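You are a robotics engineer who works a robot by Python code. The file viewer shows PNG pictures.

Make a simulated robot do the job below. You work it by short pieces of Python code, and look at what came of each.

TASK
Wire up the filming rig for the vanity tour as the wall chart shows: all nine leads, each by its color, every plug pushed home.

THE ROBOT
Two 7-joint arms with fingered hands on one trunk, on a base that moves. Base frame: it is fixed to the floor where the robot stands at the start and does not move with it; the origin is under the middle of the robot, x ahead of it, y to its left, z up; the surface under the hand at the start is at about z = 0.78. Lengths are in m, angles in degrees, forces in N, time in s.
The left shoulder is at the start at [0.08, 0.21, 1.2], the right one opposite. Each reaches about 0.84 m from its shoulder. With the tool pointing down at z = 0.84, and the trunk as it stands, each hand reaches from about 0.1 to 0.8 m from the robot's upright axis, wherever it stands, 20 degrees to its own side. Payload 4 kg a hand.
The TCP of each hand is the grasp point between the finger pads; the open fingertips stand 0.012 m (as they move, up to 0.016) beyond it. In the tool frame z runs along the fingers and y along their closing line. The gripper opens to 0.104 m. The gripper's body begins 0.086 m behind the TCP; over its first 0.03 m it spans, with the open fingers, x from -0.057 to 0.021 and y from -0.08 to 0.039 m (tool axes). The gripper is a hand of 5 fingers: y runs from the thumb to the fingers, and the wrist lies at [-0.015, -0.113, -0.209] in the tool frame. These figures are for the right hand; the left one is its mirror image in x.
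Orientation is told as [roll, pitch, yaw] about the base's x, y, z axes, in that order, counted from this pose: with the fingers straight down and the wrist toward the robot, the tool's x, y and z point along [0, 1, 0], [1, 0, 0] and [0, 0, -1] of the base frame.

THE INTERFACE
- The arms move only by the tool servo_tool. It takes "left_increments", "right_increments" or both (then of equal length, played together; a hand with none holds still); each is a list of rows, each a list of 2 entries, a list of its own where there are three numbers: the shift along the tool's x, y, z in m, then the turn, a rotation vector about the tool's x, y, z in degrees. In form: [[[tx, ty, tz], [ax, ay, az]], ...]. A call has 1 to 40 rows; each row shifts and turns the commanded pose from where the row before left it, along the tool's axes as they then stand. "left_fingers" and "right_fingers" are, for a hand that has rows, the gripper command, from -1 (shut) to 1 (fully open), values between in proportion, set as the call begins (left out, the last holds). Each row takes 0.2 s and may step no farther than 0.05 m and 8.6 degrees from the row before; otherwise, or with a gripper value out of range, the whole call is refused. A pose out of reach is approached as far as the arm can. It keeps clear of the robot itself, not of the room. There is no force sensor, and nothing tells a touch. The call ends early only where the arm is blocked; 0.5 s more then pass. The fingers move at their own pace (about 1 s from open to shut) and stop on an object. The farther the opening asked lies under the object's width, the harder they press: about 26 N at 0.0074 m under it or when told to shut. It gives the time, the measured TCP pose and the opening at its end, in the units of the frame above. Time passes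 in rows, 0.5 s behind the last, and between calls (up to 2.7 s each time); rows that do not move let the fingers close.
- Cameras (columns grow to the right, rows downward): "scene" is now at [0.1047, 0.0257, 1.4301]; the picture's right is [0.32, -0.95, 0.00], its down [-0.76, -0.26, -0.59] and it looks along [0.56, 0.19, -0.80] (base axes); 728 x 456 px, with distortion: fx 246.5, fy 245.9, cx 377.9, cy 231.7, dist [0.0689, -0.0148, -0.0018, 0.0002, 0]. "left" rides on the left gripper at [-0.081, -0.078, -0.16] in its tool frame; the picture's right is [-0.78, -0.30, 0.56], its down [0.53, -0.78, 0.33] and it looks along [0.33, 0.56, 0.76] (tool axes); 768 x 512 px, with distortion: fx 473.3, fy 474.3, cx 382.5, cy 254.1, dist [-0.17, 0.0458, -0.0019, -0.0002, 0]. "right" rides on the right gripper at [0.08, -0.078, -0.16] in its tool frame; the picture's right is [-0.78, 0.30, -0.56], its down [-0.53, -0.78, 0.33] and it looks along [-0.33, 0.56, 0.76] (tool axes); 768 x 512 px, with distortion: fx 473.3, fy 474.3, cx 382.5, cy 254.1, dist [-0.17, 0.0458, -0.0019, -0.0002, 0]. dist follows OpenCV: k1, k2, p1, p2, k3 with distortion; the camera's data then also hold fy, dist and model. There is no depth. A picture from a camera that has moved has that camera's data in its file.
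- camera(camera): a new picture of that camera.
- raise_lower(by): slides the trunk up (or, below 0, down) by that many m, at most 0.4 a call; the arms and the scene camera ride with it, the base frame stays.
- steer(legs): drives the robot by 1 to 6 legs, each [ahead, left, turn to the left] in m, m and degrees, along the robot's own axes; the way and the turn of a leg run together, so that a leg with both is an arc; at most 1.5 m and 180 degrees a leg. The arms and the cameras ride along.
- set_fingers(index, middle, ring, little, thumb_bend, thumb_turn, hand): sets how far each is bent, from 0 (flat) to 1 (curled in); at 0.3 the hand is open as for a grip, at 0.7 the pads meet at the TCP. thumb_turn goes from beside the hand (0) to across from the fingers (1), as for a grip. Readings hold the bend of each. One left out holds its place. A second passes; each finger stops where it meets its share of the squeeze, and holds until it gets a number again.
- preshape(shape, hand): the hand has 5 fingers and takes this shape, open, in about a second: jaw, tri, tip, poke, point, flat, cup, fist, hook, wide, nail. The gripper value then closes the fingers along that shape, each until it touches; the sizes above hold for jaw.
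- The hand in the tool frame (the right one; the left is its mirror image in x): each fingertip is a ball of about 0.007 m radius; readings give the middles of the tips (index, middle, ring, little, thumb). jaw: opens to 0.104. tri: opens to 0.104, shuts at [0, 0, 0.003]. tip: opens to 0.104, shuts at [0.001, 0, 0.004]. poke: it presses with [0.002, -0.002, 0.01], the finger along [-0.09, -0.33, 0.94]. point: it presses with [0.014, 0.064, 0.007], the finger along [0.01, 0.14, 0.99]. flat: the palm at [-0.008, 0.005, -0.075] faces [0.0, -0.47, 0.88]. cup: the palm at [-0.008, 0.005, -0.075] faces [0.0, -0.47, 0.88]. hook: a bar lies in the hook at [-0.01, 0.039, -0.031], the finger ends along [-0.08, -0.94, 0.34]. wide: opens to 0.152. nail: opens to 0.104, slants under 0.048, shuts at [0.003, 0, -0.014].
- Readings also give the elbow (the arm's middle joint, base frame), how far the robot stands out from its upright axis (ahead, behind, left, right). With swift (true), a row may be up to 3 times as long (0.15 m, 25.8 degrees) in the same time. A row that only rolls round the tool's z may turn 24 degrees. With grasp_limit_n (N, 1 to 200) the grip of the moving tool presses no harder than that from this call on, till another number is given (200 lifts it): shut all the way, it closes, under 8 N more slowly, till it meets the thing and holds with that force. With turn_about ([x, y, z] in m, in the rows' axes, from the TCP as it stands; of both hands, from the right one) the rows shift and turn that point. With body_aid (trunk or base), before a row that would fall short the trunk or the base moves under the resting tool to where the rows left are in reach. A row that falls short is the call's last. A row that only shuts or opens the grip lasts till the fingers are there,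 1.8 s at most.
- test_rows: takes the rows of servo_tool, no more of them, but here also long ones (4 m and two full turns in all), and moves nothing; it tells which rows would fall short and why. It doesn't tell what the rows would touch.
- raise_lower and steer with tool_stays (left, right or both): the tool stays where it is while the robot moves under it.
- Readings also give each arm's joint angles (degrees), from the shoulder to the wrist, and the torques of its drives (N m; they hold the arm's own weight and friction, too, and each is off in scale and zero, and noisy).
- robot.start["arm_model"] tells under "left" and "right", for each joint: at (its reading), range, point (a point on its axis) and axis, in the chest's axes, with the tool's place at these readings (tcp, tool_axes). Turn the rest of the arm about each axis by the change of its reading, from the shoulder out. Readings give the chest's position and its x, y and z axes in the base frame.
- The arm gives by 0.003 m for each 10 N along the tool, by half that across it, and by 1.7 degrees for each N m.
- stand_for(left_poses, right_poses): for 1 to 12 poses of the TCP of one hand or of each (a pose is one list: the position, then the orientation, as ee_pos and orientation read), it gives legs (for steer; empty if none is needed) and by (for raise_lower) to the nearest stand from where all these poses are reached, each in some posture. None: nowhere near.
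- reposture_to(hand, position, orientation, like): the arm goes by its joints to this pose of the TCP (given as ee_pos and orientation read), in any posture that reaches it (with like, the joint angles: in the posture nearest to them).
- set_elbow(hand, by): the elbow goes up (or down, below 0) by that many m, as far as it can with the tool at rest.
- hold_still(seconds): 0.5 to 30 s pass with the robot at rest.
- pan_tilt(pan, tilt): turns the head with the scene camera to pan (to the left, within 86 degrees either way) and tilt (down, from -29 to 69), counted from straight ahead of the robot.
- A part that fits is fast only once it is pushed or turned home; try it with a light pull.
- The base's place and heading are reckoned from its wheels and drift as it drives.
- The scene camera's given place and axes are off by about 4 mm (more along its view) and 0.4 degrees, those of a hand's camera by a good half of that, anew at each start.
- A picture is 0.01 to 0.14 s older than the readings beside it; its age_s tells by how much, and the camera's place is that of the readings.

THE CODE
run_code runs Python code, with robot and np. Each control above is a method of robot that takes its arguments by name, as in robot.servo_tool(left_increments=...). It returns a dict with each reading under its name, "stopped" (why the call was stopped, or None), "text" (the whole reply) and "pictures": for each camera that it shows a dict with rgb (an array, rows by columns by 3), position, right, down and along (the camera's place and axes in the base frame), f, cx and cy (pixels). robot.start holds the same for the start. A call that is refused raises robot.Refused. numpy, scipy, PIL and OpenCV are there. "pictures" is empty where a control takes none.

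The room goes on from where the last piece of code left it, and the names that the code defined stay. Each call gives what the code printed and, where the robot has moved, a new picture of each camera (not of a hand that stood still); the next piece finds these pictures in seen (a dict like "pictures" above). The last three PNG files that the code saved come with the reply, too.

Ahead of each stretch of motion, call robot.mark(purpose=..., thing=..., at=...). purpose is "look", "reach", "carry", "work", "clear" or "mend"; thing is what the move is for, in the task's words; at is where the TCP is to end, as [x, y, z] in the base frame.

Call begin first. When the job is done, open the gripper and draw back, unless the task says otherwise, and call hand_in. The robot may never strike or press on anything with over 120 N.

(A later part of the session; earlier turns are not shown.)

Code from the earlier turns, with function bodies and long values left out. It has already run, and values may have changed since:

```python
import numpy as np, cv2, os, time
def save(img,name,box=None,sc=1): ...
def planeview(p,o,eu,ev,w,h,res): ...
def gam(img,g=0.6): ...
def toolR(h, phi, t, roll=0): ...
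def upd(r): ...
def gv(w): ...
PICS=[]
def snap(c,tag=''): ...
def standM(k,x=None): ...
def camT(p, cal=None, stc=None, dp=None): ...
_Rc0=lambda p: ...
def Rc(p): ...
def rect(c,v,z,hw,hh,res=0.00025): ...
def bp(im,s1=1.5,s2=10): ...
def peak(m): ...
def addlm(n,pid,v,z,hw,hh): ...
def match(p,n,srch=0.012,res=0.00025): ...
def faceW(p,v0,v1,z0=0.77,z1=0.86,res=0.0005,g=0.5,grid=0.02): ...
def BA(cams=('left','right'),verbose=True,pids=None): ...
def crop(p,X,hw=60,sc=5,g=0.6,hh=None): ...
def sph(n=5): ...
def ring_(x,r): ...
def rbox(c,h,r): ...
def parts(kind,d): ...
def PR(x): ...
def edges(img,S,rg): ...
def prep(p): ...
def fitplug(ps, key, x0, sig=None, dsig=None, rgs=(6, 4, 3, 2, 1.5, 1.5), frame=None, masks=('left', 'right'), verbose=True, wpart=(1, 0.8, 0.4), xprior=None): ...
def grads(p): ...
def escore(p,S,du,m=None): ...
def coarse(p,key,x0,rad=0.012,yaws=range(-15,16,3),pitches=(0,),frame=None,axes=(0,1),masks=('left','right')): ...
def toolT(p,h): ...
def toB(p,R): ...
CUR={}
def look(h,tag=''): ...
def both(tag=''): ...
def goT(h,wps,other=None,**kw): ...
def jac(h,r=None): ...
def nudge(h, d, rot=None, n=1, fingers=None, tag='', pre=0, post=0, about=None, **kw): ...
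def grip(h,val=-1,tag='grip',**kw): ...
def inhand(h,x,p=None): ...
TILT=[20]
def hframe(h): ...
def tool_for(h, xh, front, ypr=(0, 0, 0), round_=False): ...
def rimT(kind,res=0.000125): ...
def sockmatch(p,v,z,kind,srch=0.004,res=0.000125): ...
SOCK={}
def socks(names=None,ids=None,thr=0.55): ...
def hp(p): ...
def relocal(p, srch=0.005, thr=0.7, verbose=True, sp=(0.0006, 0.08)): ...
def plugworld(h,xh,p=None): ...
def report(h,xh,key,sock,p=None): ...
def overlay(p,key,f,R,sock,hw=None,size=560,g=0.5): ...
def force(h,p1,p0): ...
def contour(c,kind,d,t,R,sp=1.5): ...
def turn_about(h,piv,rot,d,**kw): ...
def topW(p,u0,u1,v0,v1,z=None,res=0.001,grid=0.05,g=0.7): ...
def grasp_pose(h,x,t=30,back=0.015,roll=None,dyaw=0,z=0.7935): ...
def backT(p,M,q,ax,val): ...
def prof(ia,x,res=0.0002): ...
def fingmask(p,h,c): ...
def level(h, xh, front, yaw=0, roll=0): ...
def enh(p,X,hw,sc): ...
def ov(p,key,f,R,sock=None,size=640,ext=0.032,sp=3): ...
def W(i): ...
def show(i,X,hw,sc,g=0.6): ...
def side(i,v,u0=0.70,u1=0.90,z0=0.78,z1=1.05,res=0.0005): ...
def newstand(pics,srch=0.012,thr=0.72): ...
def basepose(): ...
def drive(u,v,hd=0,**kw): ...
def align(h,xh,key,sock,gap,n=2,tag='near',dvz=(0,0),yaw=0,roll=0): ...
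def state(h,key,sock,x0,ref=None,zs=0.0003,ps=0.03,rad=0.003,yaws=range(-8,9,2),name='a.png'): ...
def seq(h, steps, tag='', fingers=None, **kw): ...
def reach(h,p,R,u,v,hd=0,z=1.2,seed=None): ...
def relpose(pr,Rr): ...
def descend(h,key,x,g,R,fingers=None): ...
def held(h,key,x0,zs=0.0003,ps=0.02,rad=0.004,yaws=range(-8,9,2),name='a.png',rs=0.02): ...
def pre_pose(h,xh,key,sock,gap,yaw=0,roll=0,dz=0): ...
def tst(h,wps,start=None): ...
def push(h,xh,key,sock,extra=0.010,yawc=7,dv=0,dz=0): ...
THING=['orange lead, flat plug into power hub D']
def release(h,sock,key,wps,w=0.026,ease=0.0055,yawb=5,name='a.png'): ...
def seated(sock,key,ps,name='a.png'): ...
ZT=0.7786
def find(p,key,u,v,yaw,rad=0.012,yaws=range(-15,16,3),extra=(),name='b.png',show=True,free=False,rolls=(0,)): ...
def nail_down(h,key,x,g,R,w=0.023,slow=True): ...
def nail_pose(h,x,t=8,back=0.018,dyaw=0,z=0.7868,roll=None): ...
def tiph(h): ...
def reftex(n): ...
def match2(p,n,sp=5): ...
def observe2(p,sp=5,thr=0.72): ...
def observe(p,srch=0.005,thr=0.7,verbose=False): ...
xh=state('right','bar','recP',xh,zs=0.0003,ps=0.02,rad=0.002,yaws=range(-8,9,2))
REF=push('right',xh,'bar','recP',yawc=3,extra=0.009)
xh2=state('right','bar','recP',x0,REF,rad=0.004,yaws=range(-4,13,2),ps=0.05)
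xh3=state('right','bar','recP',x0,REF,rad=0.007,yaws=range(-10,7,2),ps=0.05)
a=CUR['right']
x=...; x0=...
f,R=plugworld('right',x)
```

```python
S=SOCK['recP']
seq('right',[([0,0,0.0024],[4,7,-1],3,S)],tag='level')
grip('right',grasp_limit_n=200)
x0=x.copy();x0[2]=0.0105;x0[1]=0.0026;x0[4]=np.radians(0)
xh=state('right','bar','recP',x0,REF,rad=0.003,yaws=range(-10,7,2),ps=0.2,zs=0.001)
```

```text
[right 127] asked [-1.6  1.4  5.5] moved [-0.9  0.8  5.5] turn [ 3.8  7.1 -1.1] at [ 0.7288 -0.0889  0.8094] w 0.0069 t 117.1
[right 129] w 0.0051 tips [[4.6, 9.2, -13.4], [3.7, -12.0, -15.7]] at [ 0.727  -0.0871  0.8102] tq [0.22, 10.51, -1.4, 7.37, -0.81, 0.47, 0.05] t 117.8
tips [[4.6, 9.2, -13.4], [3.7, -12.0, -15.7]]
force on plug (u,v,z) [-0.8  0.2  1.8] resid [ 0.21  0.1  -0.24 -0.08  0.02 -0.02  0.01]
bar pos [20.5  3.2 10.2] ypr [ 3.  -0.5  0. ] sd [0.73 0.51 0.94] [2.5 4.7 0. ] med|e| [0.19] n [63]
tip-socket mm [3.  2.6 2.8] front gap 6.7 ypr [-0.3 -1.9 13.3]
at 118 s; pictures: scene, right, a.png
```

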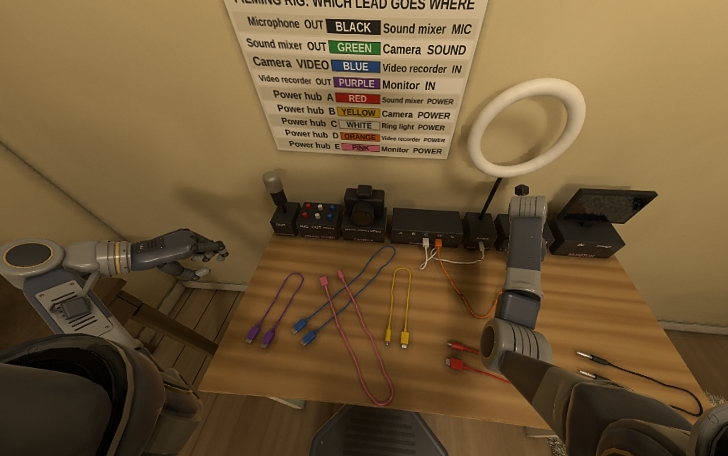

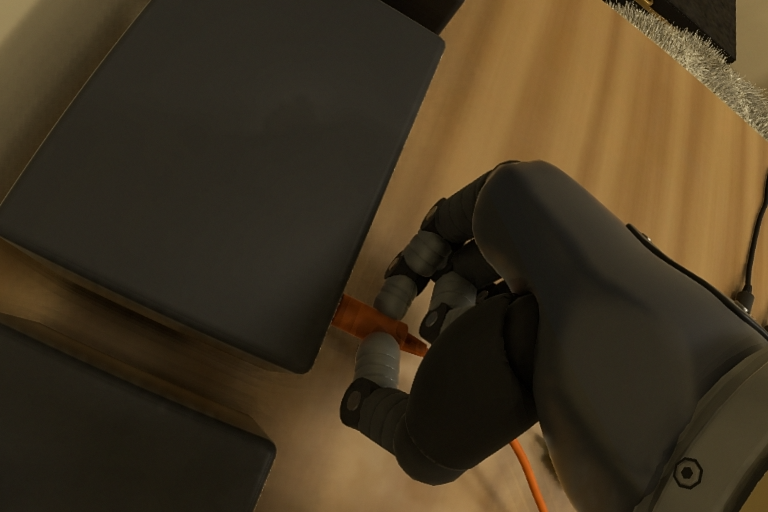

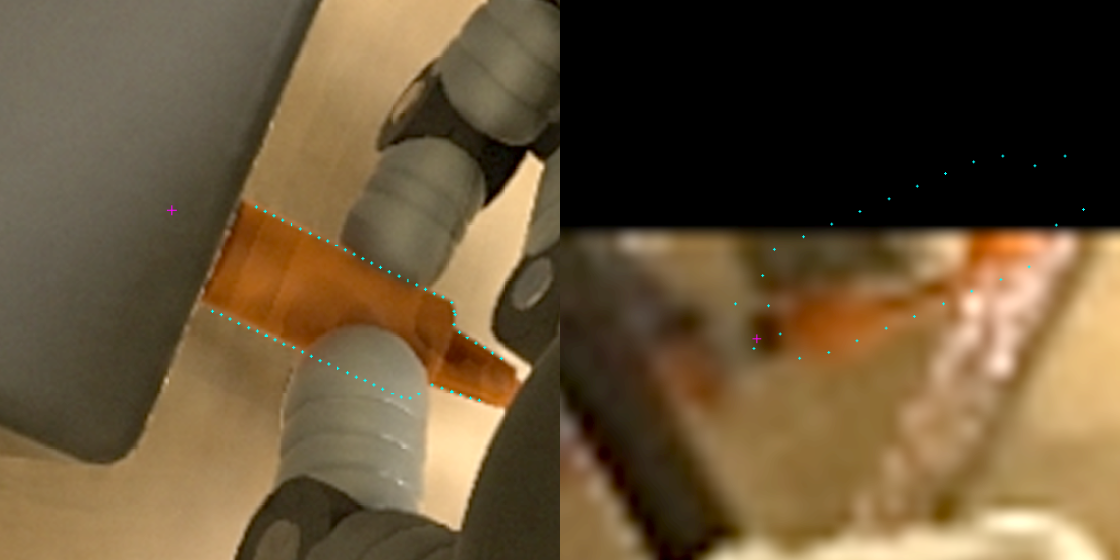

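```python
robot.mark(purpose="work",thing=THING[0],at=toB(hp(CUR['right'])[0]+[0.012,0,0],np.eye(3))[0].tolist())
seq('right',[([0.002,-0.0018,-0.0022],None,1),([0.0155,0,0],[0,0,-3],4,S)],tag='push')
x0=xh.copy();x0[0]-=0.004
xh2=state('right','bar','recP',x0,REF,rad=0.005,yaws=range(-4,11,2),ps=0.05)
```

```text
[right 131] asked [17.6 -0.5 -2.2] moved [11.7 -2.2 -5.7] turn [ 0.2  0.5 -3.2] at [ 0.7387 -0.0893  0.8045] w 0.005 t 119.3
tips [[4.2, 8.0, -12.8], [-1.0, -11.1, -16.9]]
force on plug (u,v,z) [11.9 -0.5  1.4] resid [ 0.23  0.45 -0.62 -0.45 -0.02 -0.02 -0.03]
bar pos [14.9  2.6 10.2] ypr [ 7.2 -0.4  0. ] sd [0.48 0.89 0.3 ] [1.8 2.6 0. ] med|e| [0.07] n [25]
tip-socket mm [ 9.2 -0.5 -3.1] front gap 0.5 ypr [ 0.7 -2.3 13.4]
at 119 s; pictures: scene, right, a.png
```

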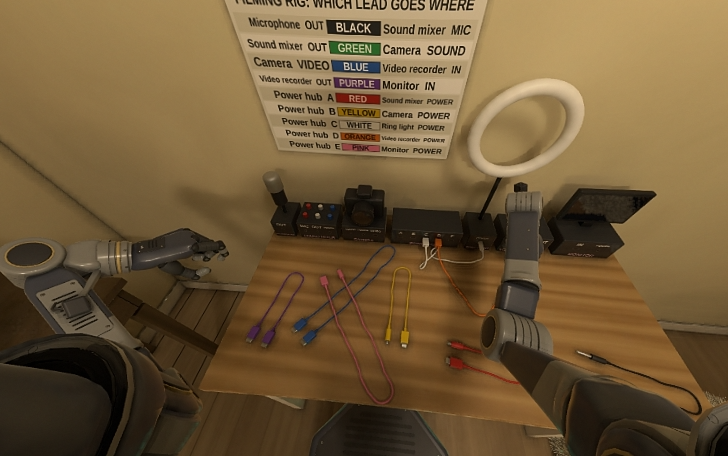

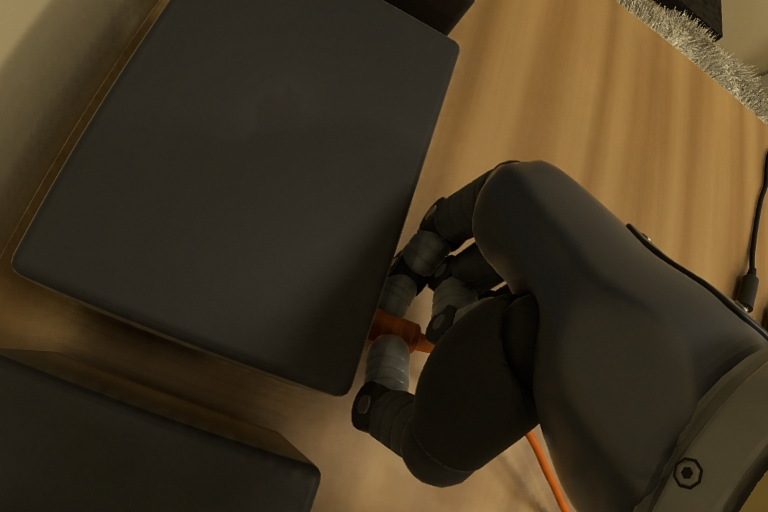

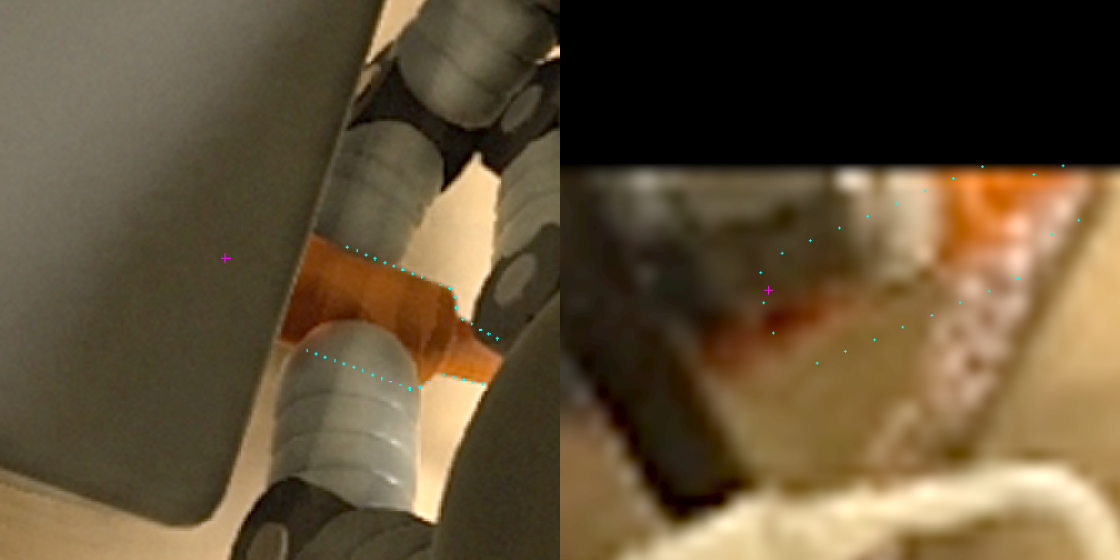

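```python
seq('right',[([0.003,0,0.0015],None,1),([0,0,0],None,2),([-0.008,0,0.001],[0,0,2],2,S)],tag='ease')
force('right',CUR['right'],REF)
release('right','recP','bar',lambda p,R:[(p+[-0.07,0.03,0.075],toolR('right',15,25))],ease=0,w=0.024)
seated('D','usb',[CUR['right']],'b.png')
```

```text
[right 133] asked [-5.  -0.4  2.5] moved [0.1 0.5 2.3] turn [ 0.2 -0.4  1.7] at [ 0.7388 -0.0889  0.8069] w 0.0044 t 120.5
force on plug (u,v,z) [3.7 0.6 5.8] resid [ 0.51  0.04 -0.52 -0.04  0.07  0.01 -0.05]
[right 135] rows 9 err mm [ 2.  -0.   3.5] deg 0.71 at [ 0.6708 -0.0589  0.8853] w 0.0238 q [3, 15, 4, 104, -27, -83, 70] elb [0.28 0.06 0.9 ] t 123.6
bar pos [754.1 -90.4 818.7] ypr [ 1.1  0.1 -0. ] sd [0.3  0.16 0.27] [0.8 1.6 0. ] med|e| [0.07] n [82]
SEATED recP 754.1 labels [8]
Traceback (most recent call last):
  File "code91", line 5, in <module>
    seated('D','usb',[CUR['right']],'b.png')
    ~~~~~~^^^^^^^^^^^^^^^^^^^^^^^^^^^^^^^^^^
  File "code76", line 11, in seated
    xw,_,im=fitplug(ps,key,np.r_[SOCK[sock]+[-0.0005,0,0],0,0,0],sig=[.005,.0003,.0003,.05,.03,.05],rgs=(3,2,1.5,1.2))
            ~~~~~~~^^^^^^^^^^^^^^^^^^^^^^^^^^^^^^^^^^^^^^^^^^^^^^^^^^^^^^^^^^^^^^^^^^^^^^^^^^^^^^^^^^^^^^^^^^^^^^^^^^^
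  File "code21", line 86, in fitplug
    off,st=edges(prep(p),S,rg);w=np.clip((st-1.5)/6,0,1)*np.array(wpart)[S[:,0].astype(int)]
           ~~~~~^^^^^^^^^^^^^^
  File "code21", line 64, in edges
    g=cv2.GaussianBlur(g.astype(np.float32),(5,1),1.0,sigmaY=1e-3)
cv2.error: OpenCV(4.12.0) /io/opencv/modules/imgproc/src/smooth.dispatch.cpp:618: error: (-215:Assertion failed) !_src.empty() in function 'GaussianBlur'
at 124 s; pictures: scene, right, a.png
```

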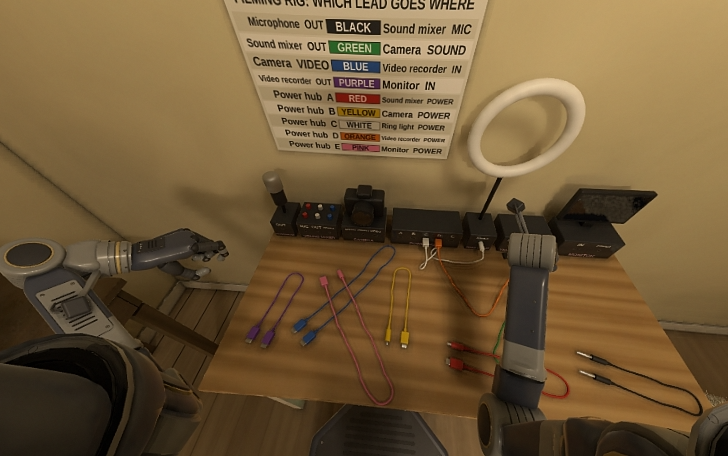

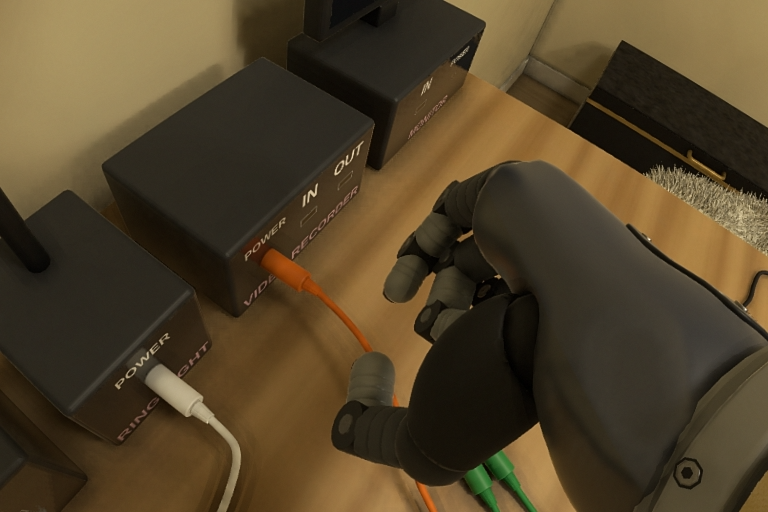

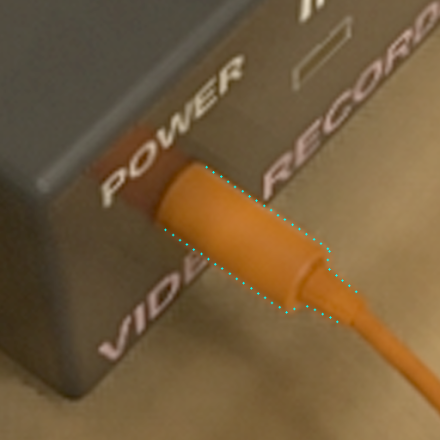

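```python
a=CUR['right']
seated('ring','bar',[a],None)
def sideview(p,sock,z=None,res=0.0001):
    S=SOCK[sock];z=S[2] if z is None else z
    im=gam(planeview(camT(p),[0.766,S[1]+0.015,z],[0,-1,0],[-1,0,0],300,560,res),0.5).copy()
    for u in (0.76,0.754,0.75,0.74,0.73,0.72):
        y=int(round((0.766-u)/res));cv2.line(im,(0,y),(25,y),(0,255,255),1);cv2.putText(im,'%d'%round(u*1e3),(27,y+4),0,0.35,(0,255,255),1)
    return im
save(np.hstack([sideview(a,'ring'),sideview(a,'recP'),sideview(PICS[107],'ring'),sideview(PICS[107],'D',z=0.8246),sideview(PICS[101],'C',z=0.8246)]),'a.png')
```

```text
bar pos [753.6  -0.1 818.7] ypr [ 1.1  0.8 -0. ] sd [0.22 0.09 0.29] [0.3 1.6 0. ] med|e| [0.17] n [98]
SEATED ring 753.6 labels [8]
at 124 s; pictures: a.png
```

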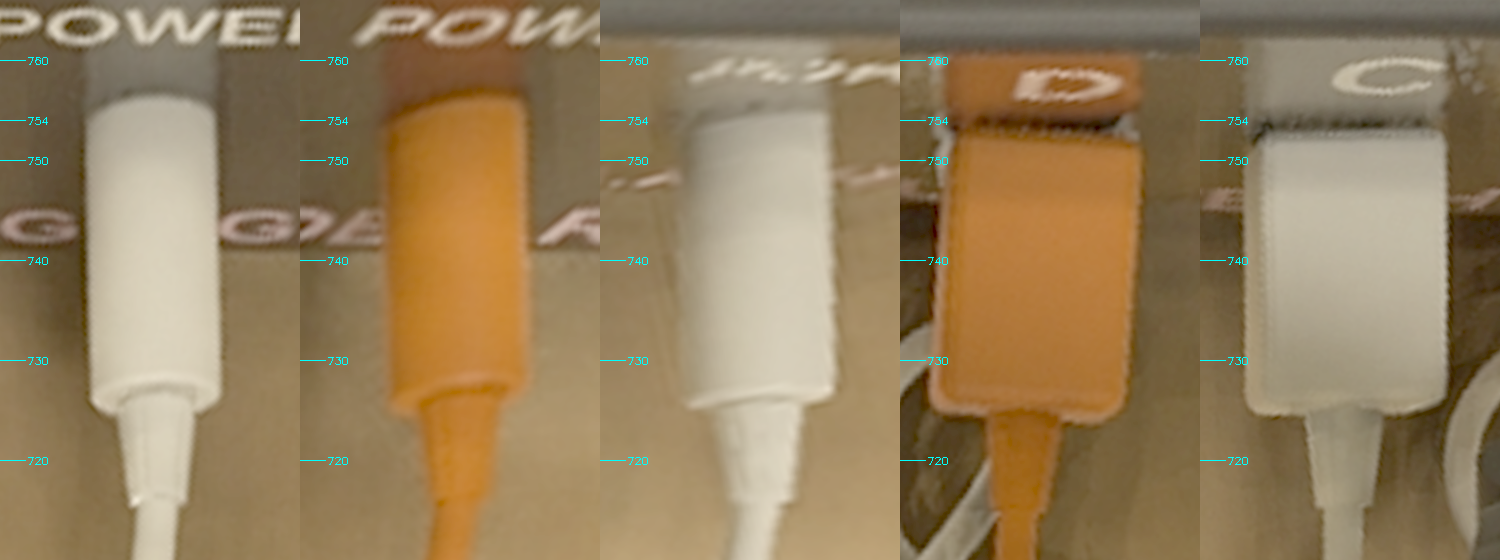

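```python
b=CUR['left'];relocal(b)
xp=find(b,'usb',0.612,0.478,30,rad=0.015,name='a.png')
xpb=find(b,'bar',0.634,0.435,30,rad=0.015,name='b.png')
TILT[0]=30
g,R=grasp_pose('right',xp,back=0.018,z=0.7926)
wp=[(np.array([0.63,0.2,0.90]),toolR('right',22,28)),(g+[-0.005,-0.005,0.04],R)]
print(tst('right',wp+[(g,R)]))
```

```text
pic 134 left labels 11 shift mm [ 0.3 -0.2  0.4] rot [ 0.05 -0.08 -0.03] res 0.2
usb pos [604.8 474.  784.7] ypr [29.9  0.5 -0.4] sd [0.31 0.39 0.3 ] [1.2 0.8 0.8] med|e| [0.21] n [94]
bar pos [631.2 432.1 785. ] ypr [37.   0.1 -0. ] sd [0.38 0.49 0.3 ] [1.7 0.8 0. ] med|e| [0.09] n [70]
(16, True, 'every row is in reach')
at 124 s; pictures: scene, a.png, b.png
```

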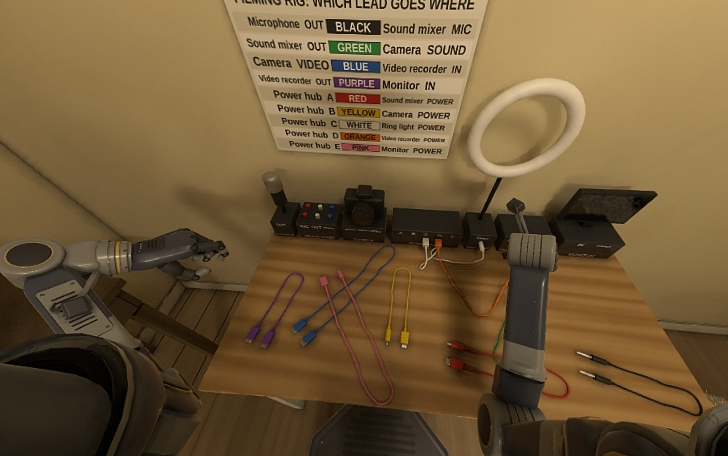

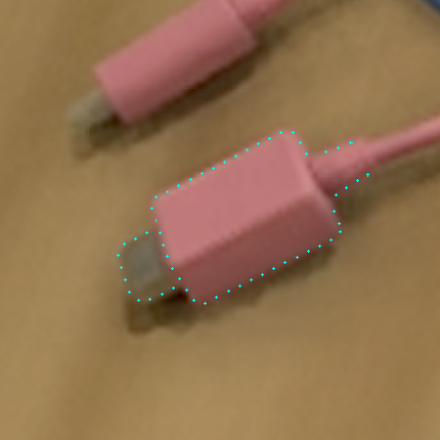

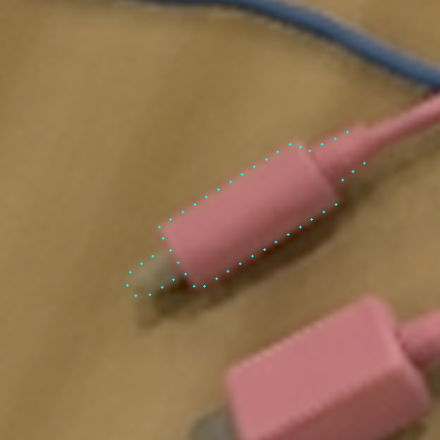

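```python
robot.mark(purpose="reach",thing="pink lead, flat plug",at=toB(g,R)[0].tolist())
r=upd(robot.preshape(shape='tip',hand='right'))
r=goT('right',wp,fingers=gv(0.030),tag='hover')
a,b=CUR['right'],CUR['left'];relocal(a);relocal(b,verbose=False)
xp=find(a,'usb',xp[0],xp[1],np.degrees(xp[3]),rad=0.005,extra=[b],free=True)
```

```text
[right 137] rows 15 err mm [ 1.8 -0.6  1. ] deg 0.3 at [0.5843 0.4586 0.8336] w 0.0298 q [-57, 42, -20, 54, -34, -100, 137] elb [0.33 0.22 0.97] t 128.1
pic 137 right labels 4 shift mm [-0.3  0.8 -0.3] rot [-0.01  0.   -0.03] res {'hubP': 0.5, 'camP': 0.1, 'camV': 0.1, 'camN': 0.4}
usb pos [605.5 473.5 784.4] ypr [27.9  1.8 -0.8] sd [0.14 0.15 0.36] [0.5 0.9 1.7] med|e| [0.16, 0.26] n [117, 88]
at 128 s; pictures: scene, right, b.png
```

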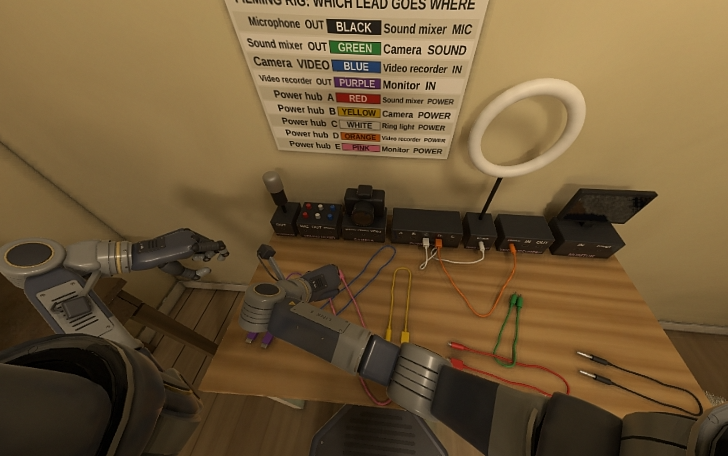

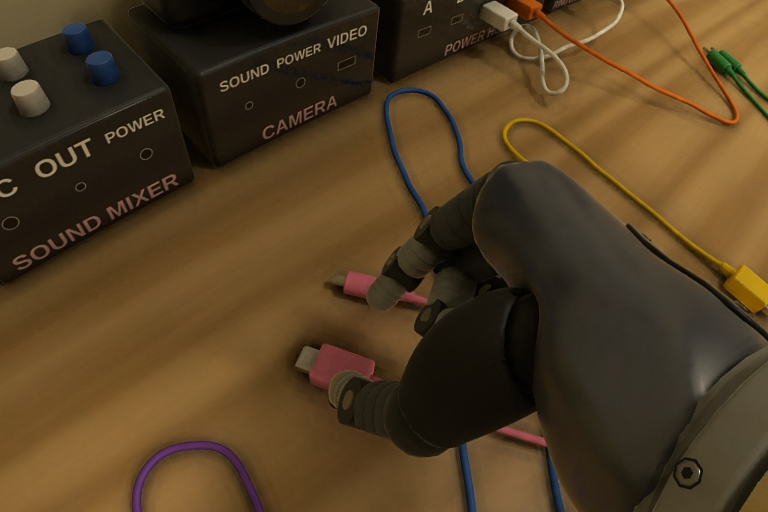

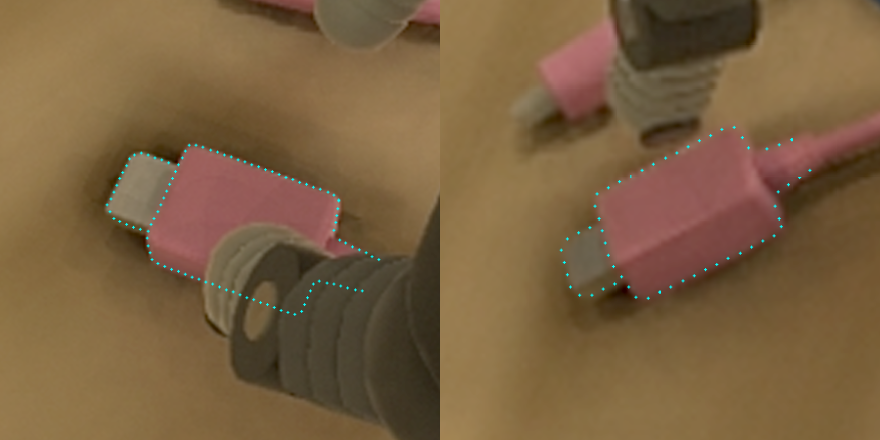

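```python
def pick_flat(h,key,x,back=0.018,ztar=-0.0074,w=None):
    ref=CUR[h];zc=x[2]+back*np.sin(x[4])
    g,R=grasp_pose(h,x,back=back,z=ZT+0.0061-ztar)
    x,xh=descend(h,key,x,g,R,fingers=w);F=force(h,CUR[h],ref)
    err=hp(CUR[h])[0]-g
    if err[2]>0.0008 and F[2]>-3 or F[2]<-4.5:
        dz=-err[2]-0.0003 if F[2]>-3 else 0.0013
        nudge(h,[0,0,dz],tag='at');relocal(CUR[h],verbose=False)
        x,_,im=fitplug([CUR[h]],key,x,sig=[.01,.01,.0002,.3,.01,.01],rgs=(2,1.5));xh=inhand(h,x);force(h,CUR[h],ref);print('in hand',(xh[:3]*1e3).round(1))
    grip(h,grasp_limit_n=200);relocal(CUR[h],verbose=False)
    x2=x.copy();xh=inhand(h,x2);return held(h,key,xh)
xp[2]=0.7846;xp[5]=0
xh=pick_flat('right','usb',xp)
```

```text
[right 139] rows 5 err mm [-2.1  0.2  1.4] deg 0.35 at [0.5859 0.4645 0.7935] w 0.0296 q [-59, 44, -19, 43, -34, -95, 144] elb [0.33 0.22 0.97] t 130.2
usb pos [604.6 474.3 785.2] ypr [27.9  2.5  0.2] sd [0.11 0.12 0.26] [0.3 0.5 0.6] med|e| [0.25] n [207]
in hand [21.  -0.8 -7.6] [-0.2  2.6  1.6] tips [[0.2, 22.5, 4.2], [1.2, -23.6, 3.8]] tq [0.21, 9.88, -0.41, 5.94, -0.85, -0.28, -0.09] z 0.7927
force on plug (u,v,z) [-0.7 -1.4 -0.8] resid [-0.07  0.22 -0.34 -0.34 -0.02 -0.01 -0.02]
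[right 141] w 0.0127 tips [[3.8, 13.8, 4.1], [-0.1, -13.9, 2.7]] at [0.5864 0.4648 0.7925] tq [-0.4, 10.27, -0.63, 6.38, -0.63, -0.03, -0.1] t 131.7
usb pos [20.8  2.7 -7. ] ypr [2.9 3.  1.6] sd [0.08 0.15 0.28] [0.4 0.7 1.1] med|e| [0.21] n [129]
   tips [[3.8, 13.8, 4.1], [-0.1, -13.9, 2.7]]
at 132 s; pictures: scene, right, a.png
```

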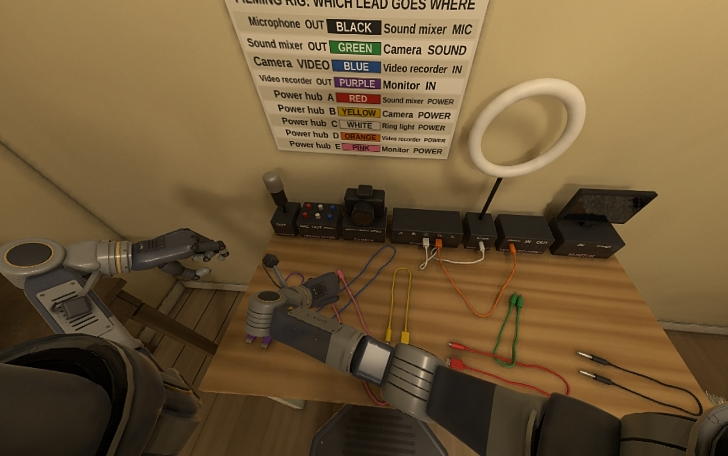

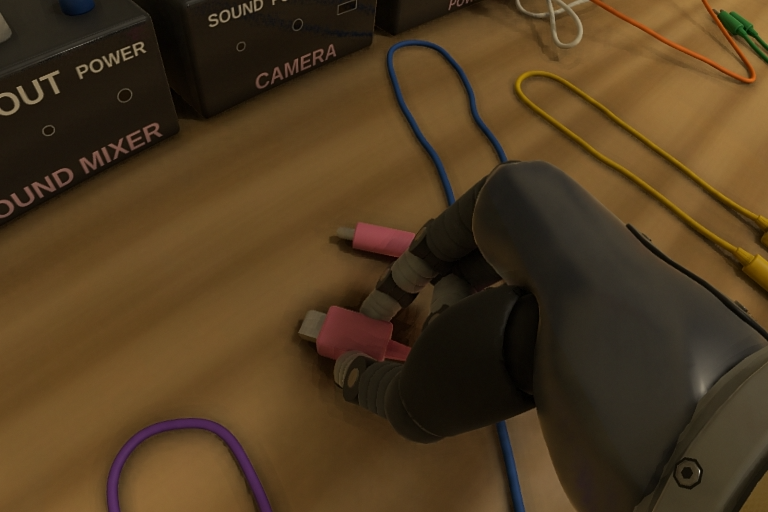

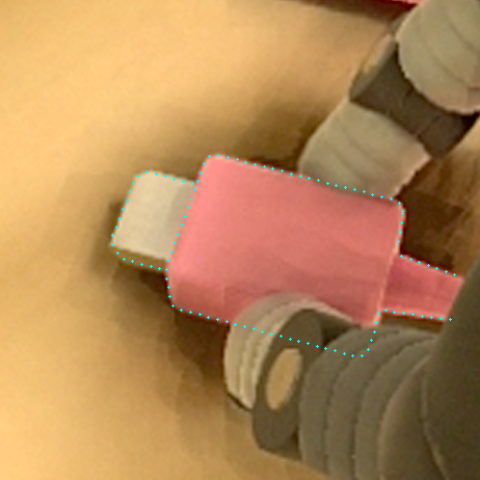

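```python
THING[0]='pink lead, flat plug into power hub E'
def carry(h,xh,key,sock,via,gap=0.008,roll=0,lift=0.018,**kw):
    e=pre_pose(h,xh,key,sock,gap,roll=roll);p,R=hp(CUR[h])
    wps=[(p+[0,0,lift],R,0.009)]*(1 if lift else 0)+via(p,R,e)+[(e[0]+[-0.012,0,0.028],e[1],0.03),e+(0.015,)]
    e2=pre_pose(h,xh,key,sock,-0.020,roll=roll,yaw=(6 if h=='left' else -6))
    n,ok,tx=tst(h,wps+[e2])
    if not ok: raise RuntimeError('carry+push not in reach: %d %s'%(n,tx))
    robot.mark(purpose="carry",thing=THING[0].replace(' into ',' to '),at=toB(e[0]+[gap+0.009,0,0],np.eye(3))[0].tolist())
    goT(h,wps,tag='pre',**kw);relocal(CUR[h])
carry('right',xh,'usb','E',lambda p,R,e:[(np.array([0.60,0.40,0.89]),toolR('right',25,30)),(np.array([0.63,0.22,0.945]),toolR('right',12,30))])
xh=state('right','usb','E',xh,rad=0.002,yaws=range(-4,5,2),ps=0.02)
```

```text
[right 143] rows 19 err mm [-1.5 -2.   1.9] deg 0.29 at [0.7143 0.0868 0.8265] w 0.0135 q [-26, 23, 5, 78, -50, -89, 121] elb [0.32 0.11 0.92] t 136.4
pic 143 right labels 7 shift mm [-0.9  0.2 -0.6] rot [-0.    0.08  0.03] res 0.58
tips [[1.0, 13.2, 3.7], [3.0, -14.5, 3.3]]
usb pos [22.1  1.9 -6.9] ypr [-0.1  1.4  2.2] sd [0.07 0.16 0.27] [0.4 0.7 1.5] med|e| [0.3] n [114]
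tip-socket mm [-9.4 -3.3  1.9] front gap 18.3 ypr [-3.3 -1.7  0.8]
at 136 s; pictures: scene, right, a.png
```

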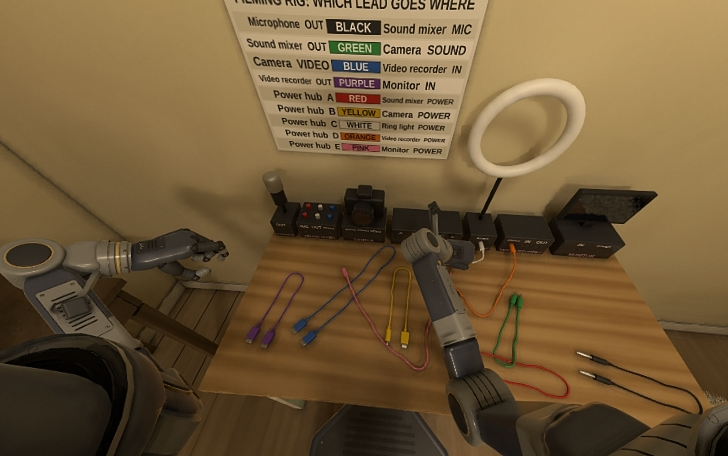

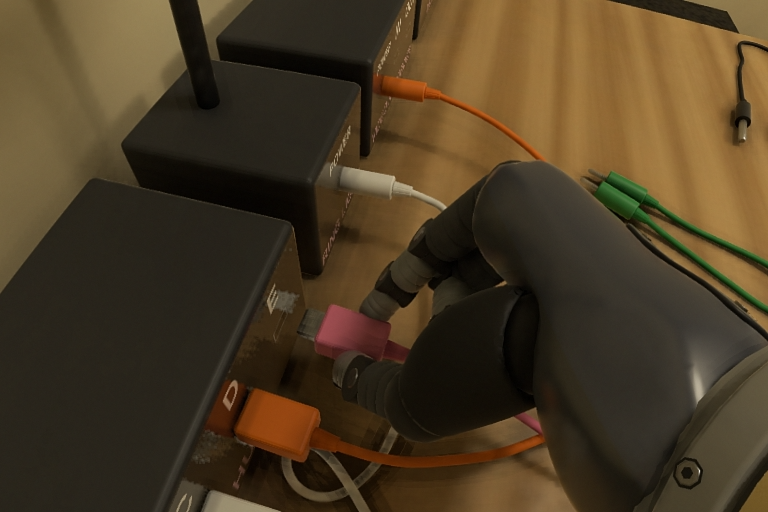

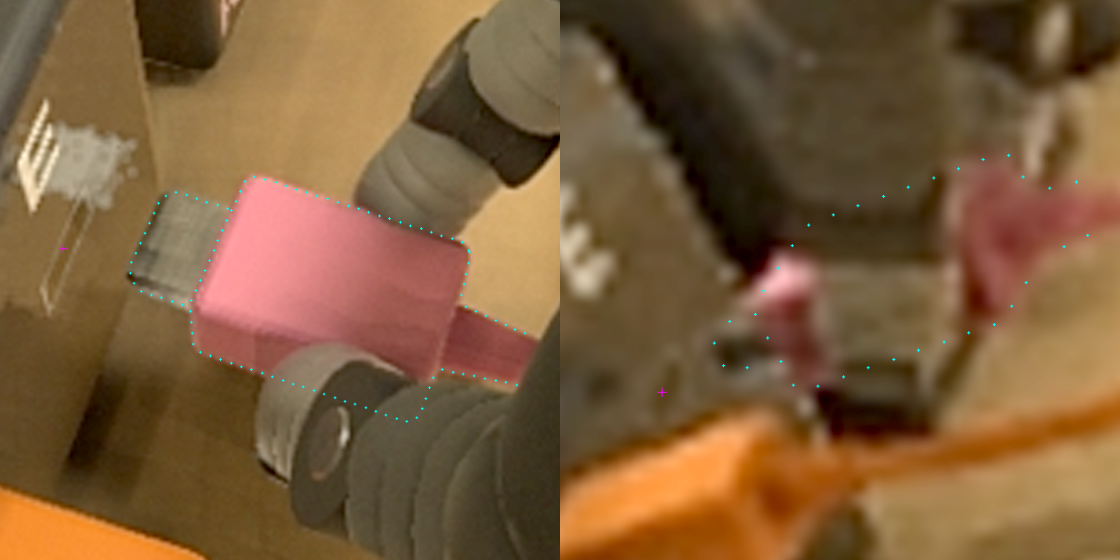

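```python
seated('D','usb',[CUR['right']],None)
def approach(h,xh,key,sock,roll=0,gap=0.004,tol=0.0018,**kw):
    for it in range(2):
        off,ypr=report(h,xh,key,sock)
        if np.hypot(off[1],off[2])<tol and off[0]>-0.011 and abs(ypr[0])<3.5 and abs(ypr[1])<3.5: break
        robot.mark(purpose="work",thing=THING[0],at=toB(hp(CUR[h])[0]-off+[0.009,0,0],np.eye(3))[0].tolist())
        align(h,xh,key,sock,gap if it==0 else 0.003,n=max(2,int(np.linalg.norm(off)/0.008)),roll=roll);relocal(CUR[h],verbose=False)
        xh=state(h,key,sock,xh,rad=0.002,yaws=range(-6,7,2),ps=0.02,**kw)
    return xh
xh=approach('right',xh,'usb','E')
off,ypr=report('right',xh,'usb','E')
if np.hypot(off[1],off[2])<0.0022:
    REF=push('right',xh,'usb','E',extra=0.011)
    x0=xh.copy();x0[0]-=0.004;x0[3]+=0.12
    xh2=state('right','usb','E',x0,REF,rad=0.004)
```

```text
usb pos [752.8 130.4 818.8] ypr [-2.8  1.8  2.6] sd [0.09 0.08 0.26] [0.2 0.9 0.7] med|e| [0.15] n [182]
SEATED D 752.8 labels [7]
tip-socket mm [-9.4 -3.3  1.9] front gap 18.3 ypr [-3.3 -1.7  0.8]
align by mm [ 5.6  1.6 -0.9] rot [-0.8  1.8  3.3]
[right 145] moved mm [ 3.9  3.1 -2.9] turn [-0.8  1.9  3.4] at [0.7181 0.0899 0.8236] w 0.0135 tq [0.01, 7.88, -1.24, 7.15, -1.09, 0.4, 0.06] t 137.3
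tips [[1.0, 13.2, 3.7], [3.0, -14.5, 3.3]]
usb pos [22.1  2.  -6.8] ypr [0.4 0.6 2.4] sd [0.07 0.14 0.27] [0.4 0.7 1.5] med|e| [0.21] n [120]
tip-socket mm [-4.5  0.6 -1. ] front gap 13.5 ypr [ 0.6 -0.7  0.2]
tip-socket mm [-4.5  0.6 -1. ] front gap 13.5 ypr [ 0.6 -0.7  0.2]
tip-socket mm [-4.5  0.6 -1. ] front gap 13.5 ypr [ 0.6 -0.7  0.2]
tip-socket mm [-4.5  0.6 -1. ] front gap 13.5 ypr [ 0.6 -0.7  0.2]
[right 147] asked [24.8  3.5  1.4] moved [19.1 -0.   1.8] turn [-0.7  1.2 -8. ] at [0.7373 0.0899 0.8254] w 0.0123 t 139.4
tips [[0.0, 12.7, 4.1], [-3.5, -13.3, 2.0]]
force on plug (u,v,z) [11.9  2.7  2.2] resid [ 0.49  1.09 -0.21 -0.45  0.06 -0.08 -0.09]
usb pos [17.3  3.2 -6.8] ypr [7.5 0.3 2.5] sd [0.11 0.16 0.29] [0.9 1.6 1.7] med|e| [0.11] n [48]
tip-socket mm [ 9.8  0.2 -0.2] front gap -0.8 ypr [-0.2  0.5 -0.4]
at 139 s; pictures: scene, right, a.png
```

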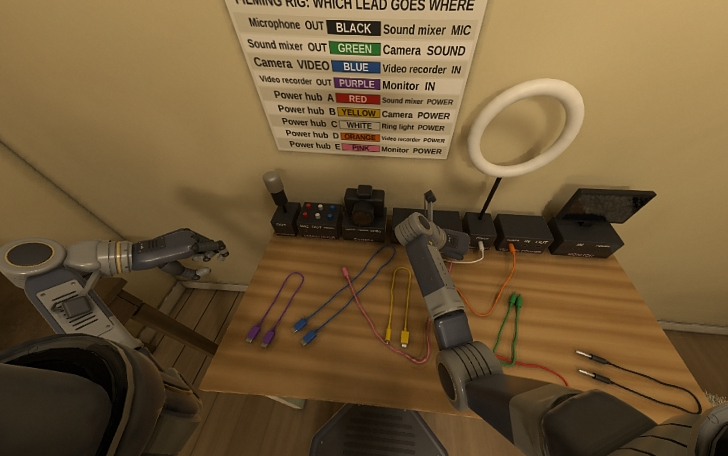

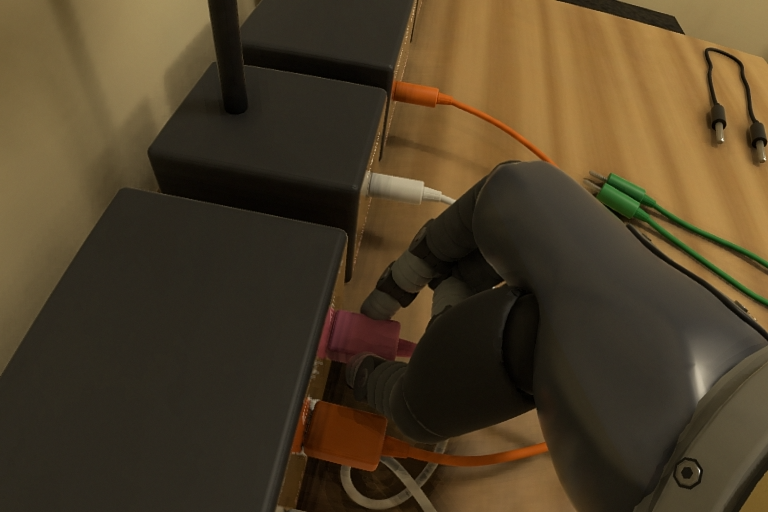

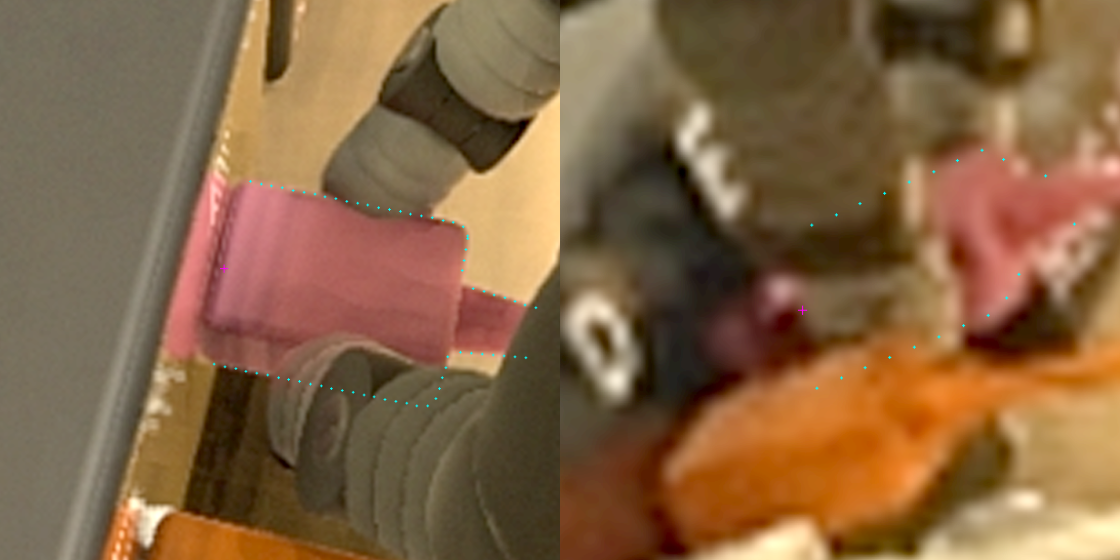

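```python
relocal(CUR['right']);report('right',xh2,'usb','E')
seq('right',[([0.002,0,0],None,1),([0,0,0],None,1),([-0.013,0,0],[0,0,6],3,SOCK['E'])],tag='pull')
relocal(CUR['right']);x0=xh2.copy();x0[0]+=0.002;x0[3]-=0.1
xh3=state('right','usb','E',x0,REF,rad=0.003,name=None)
release('right','E','usb',lambda p,R:[(p+[-0.05,0.05,0.065],toolR('right',12,27))],ease=0)
seated('D','usb',[CUR['right']],None);seated('C','usb',[CUR['right']],None)
save(np.hstack([sideview(CUR['right'],k,z=0.8246) for k in 'CDE']),'b.png')
```

```text
pic 147 right labels 2 shift mm [-0.8 -0.8  0. ] rot [-0.02  0.08  0.03] res {'tE': 0.1, 'recV': 0.2}
tip-socket mm [ 8.8 -0.6 -0.2] front gap 0.2 ypr [-0.2  0.5 -0.4]
[right 149] asked [-10.9  -1.5   0. ] moved [-1.3  0.1  0.1] turn [ 0.3 -0.5  6.4] at [0.736  0.0899 0.8255] w 0.0122 t 140.8
pic 149 right labels 4 shift mm [-1.   0.1  0.6] rot [ 0.04  0.06 -0.02] res {'tD': 0.1, 'tE': 3.6, 'ringP': 1.1, 'recI': 0.0}
tips [[1.1, 13.4, 4.4], [-2.2, -12.8, 1.7]]
force on plug (u,v,z) [-3.7  0.6  1.7] resid [ 0.38  0.47 -0.12 -0.04  0.06 -0.03 -0.09]
usb pos [18.7  1.5 -6.7] ypr [1.5 1.2 2.6] sd [0.12 0.17 0.29] [0.7 1.2 1.7] med|e| [0.15] n [60]
tip-socket mm [8.6 0.5 0.9] front gap 0.4 ypr [ 0.1  0.7 -0.1]
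[right 151] rows 9 err mm [-2.9  0.2  2.5] deg 0.25 at [0.6819 0.1401 0.8937] w 0.0243 q [-30, 24, 3, 94, -44, -98, 100] elb [0.32 0.11 0.92] t 143.9
usb pos [753.7  90.1 818.7] ypr [ 0.1  0.2 -0.4] sd [0.16 0.19 0.27] [0.8 1.3 2.2] med|e| [0.21] n [109]
SEATED E 753.7 labels [13]
usb pos [753.1 130.3 818.7] ypr [-3.5 -0.1  2.7] sd [0.19 0.14 0.28] [0.6 1.5 1.6] med|e| [0.25] n [119]
SEATED D 753.1 labels [13]
usb pos [753.2 170.1 818.7] ypr [0.4 0.3 0.8] sd [0.15 0.1  0.29] [0.4 1.3 1. ] med|e| [0.11] n [128]
SEATED C 753.2 labels [13]
at 144 s; pictures: scene, right, a.png, b.png
```

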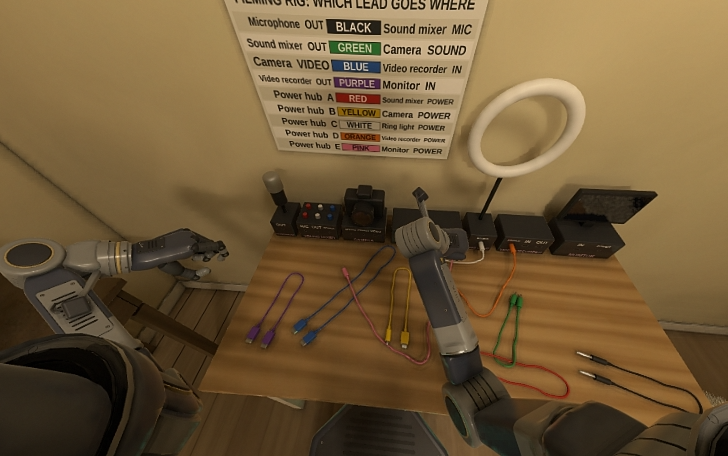

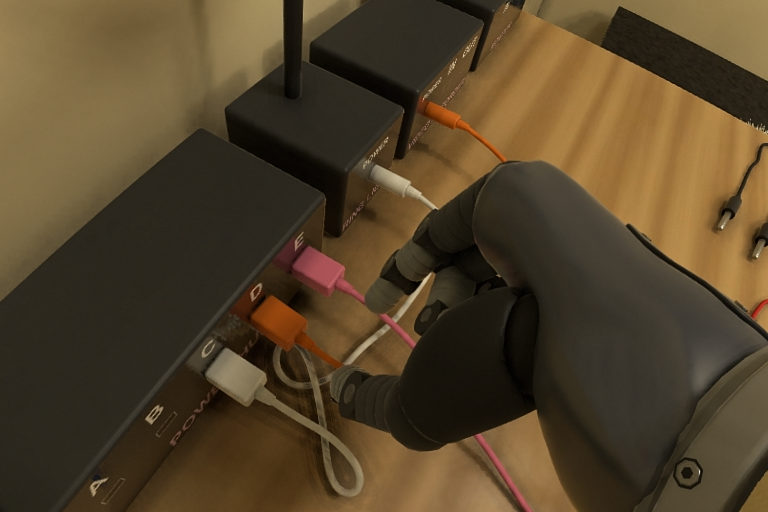

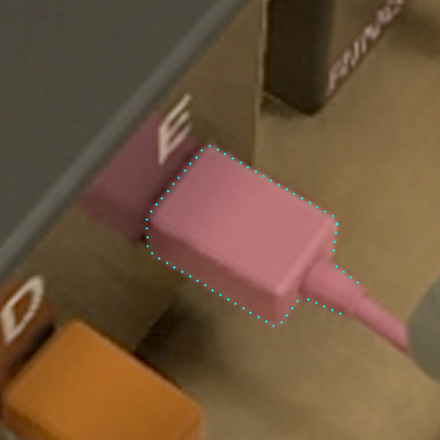

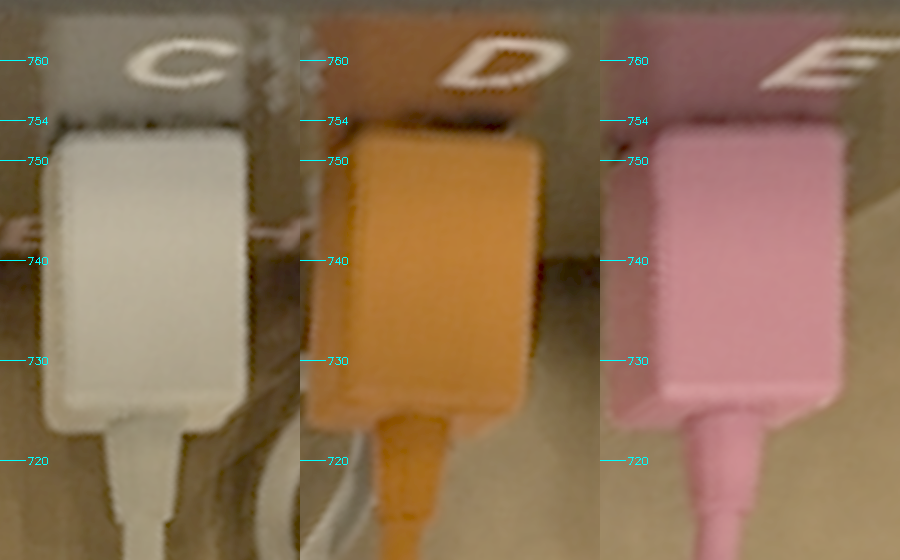

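```python
import inspect
a,b=both('look');s=snap('scene')
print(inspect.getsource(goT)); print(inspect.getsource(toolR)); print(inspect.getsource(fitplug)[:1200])
relocal(a);relocal(b)
save(topW(s,0.30,0.80,-0.42,0.70,res=0.001),'a.png')
save(np.vstack([gam(a['rgb'],0.7),gam(b['rgb'],0.7)]),'b.png')
save(topW(a,0.36,0.80,0.15,0.70,res=0.0006),'c.png')
```

```text
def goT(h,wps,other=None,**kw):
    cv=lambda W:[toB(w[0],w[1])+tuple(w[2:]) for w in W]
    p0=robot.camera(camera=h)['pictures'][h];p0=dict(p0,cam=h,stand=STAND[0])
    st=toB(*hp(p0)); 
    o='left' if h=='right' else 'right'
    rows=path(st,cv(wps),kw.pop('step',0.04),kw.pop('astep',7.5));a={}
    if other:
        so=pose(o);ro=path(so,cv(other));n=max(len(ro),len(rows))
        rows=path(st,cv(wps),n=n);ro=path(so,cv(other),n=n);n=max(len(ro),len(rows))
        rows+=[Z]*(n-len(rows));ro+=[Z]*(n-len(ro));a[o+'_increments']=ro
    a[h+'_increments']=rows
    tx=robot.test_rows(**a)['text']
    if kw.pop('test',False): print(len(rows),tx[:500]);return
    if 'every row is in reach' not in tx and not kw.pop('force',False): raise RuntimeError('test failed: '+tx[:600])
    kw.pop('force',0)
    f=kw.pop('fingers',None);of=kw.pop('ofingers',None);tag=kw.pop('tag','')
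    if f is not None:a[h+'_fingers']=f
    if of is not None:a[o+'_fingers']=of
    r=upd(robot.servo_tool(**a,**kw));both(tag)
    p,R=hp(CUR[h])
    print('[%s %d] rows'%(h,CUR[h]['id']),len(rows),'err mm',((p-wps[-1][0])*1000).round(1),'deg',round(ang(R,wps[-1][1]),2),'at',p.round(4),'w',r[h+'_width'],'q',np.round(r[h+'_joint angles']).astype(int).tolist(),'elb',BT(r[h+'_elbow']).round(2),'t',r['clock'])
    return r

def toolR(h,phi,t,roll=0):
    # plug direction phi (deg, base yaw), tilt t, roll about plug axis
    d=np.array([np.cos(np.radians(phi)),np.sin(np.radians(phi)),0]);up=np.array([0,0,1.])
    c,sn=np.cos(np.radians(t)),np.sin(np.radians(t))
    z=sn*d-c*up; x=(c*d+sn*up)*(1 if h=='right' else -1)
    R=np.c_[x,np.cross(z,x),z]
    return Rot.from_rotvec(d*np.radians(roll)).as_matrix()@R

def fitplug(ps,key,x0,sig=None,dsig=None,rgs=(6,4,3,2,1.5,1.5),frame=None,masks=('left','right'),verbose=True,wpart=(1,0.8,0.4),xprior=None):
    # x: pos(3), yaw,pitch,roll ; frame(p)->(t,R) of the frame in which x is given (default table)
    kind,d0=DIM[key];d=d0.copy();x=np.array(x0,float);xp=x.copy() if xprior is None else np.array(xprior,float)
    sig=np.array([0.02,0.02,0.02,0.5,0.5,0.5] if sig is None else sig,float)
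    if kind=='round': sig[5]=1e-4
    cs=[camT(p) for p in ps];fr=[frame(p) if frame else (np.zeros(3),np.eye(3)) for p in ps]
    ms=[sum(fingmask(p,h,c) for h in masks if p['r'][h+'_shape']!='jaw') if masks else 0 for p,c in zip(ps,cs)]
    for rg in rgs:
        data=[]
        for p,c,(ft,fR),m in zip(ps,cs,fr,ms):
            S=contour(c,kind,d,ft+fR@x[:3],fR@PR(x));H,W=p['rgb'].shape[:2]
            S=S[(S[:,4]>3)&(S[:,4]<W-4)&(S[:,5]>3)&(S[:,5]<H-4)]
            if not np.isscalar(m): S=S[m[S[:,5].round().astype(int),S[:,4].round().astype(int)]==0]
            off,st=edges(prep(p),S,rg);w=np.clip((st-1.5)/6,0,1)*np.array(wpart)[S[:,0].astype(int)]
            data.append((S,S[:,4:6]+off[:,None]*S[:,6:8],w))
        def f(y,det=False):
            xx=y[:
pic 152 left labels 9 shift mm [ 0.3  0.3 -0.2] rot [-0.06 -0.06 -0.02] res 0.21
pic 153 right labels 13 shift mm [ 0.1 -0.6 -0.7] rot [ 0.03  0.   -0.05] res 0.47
at 144 s; pictures: a.png, b.png, c.png
```

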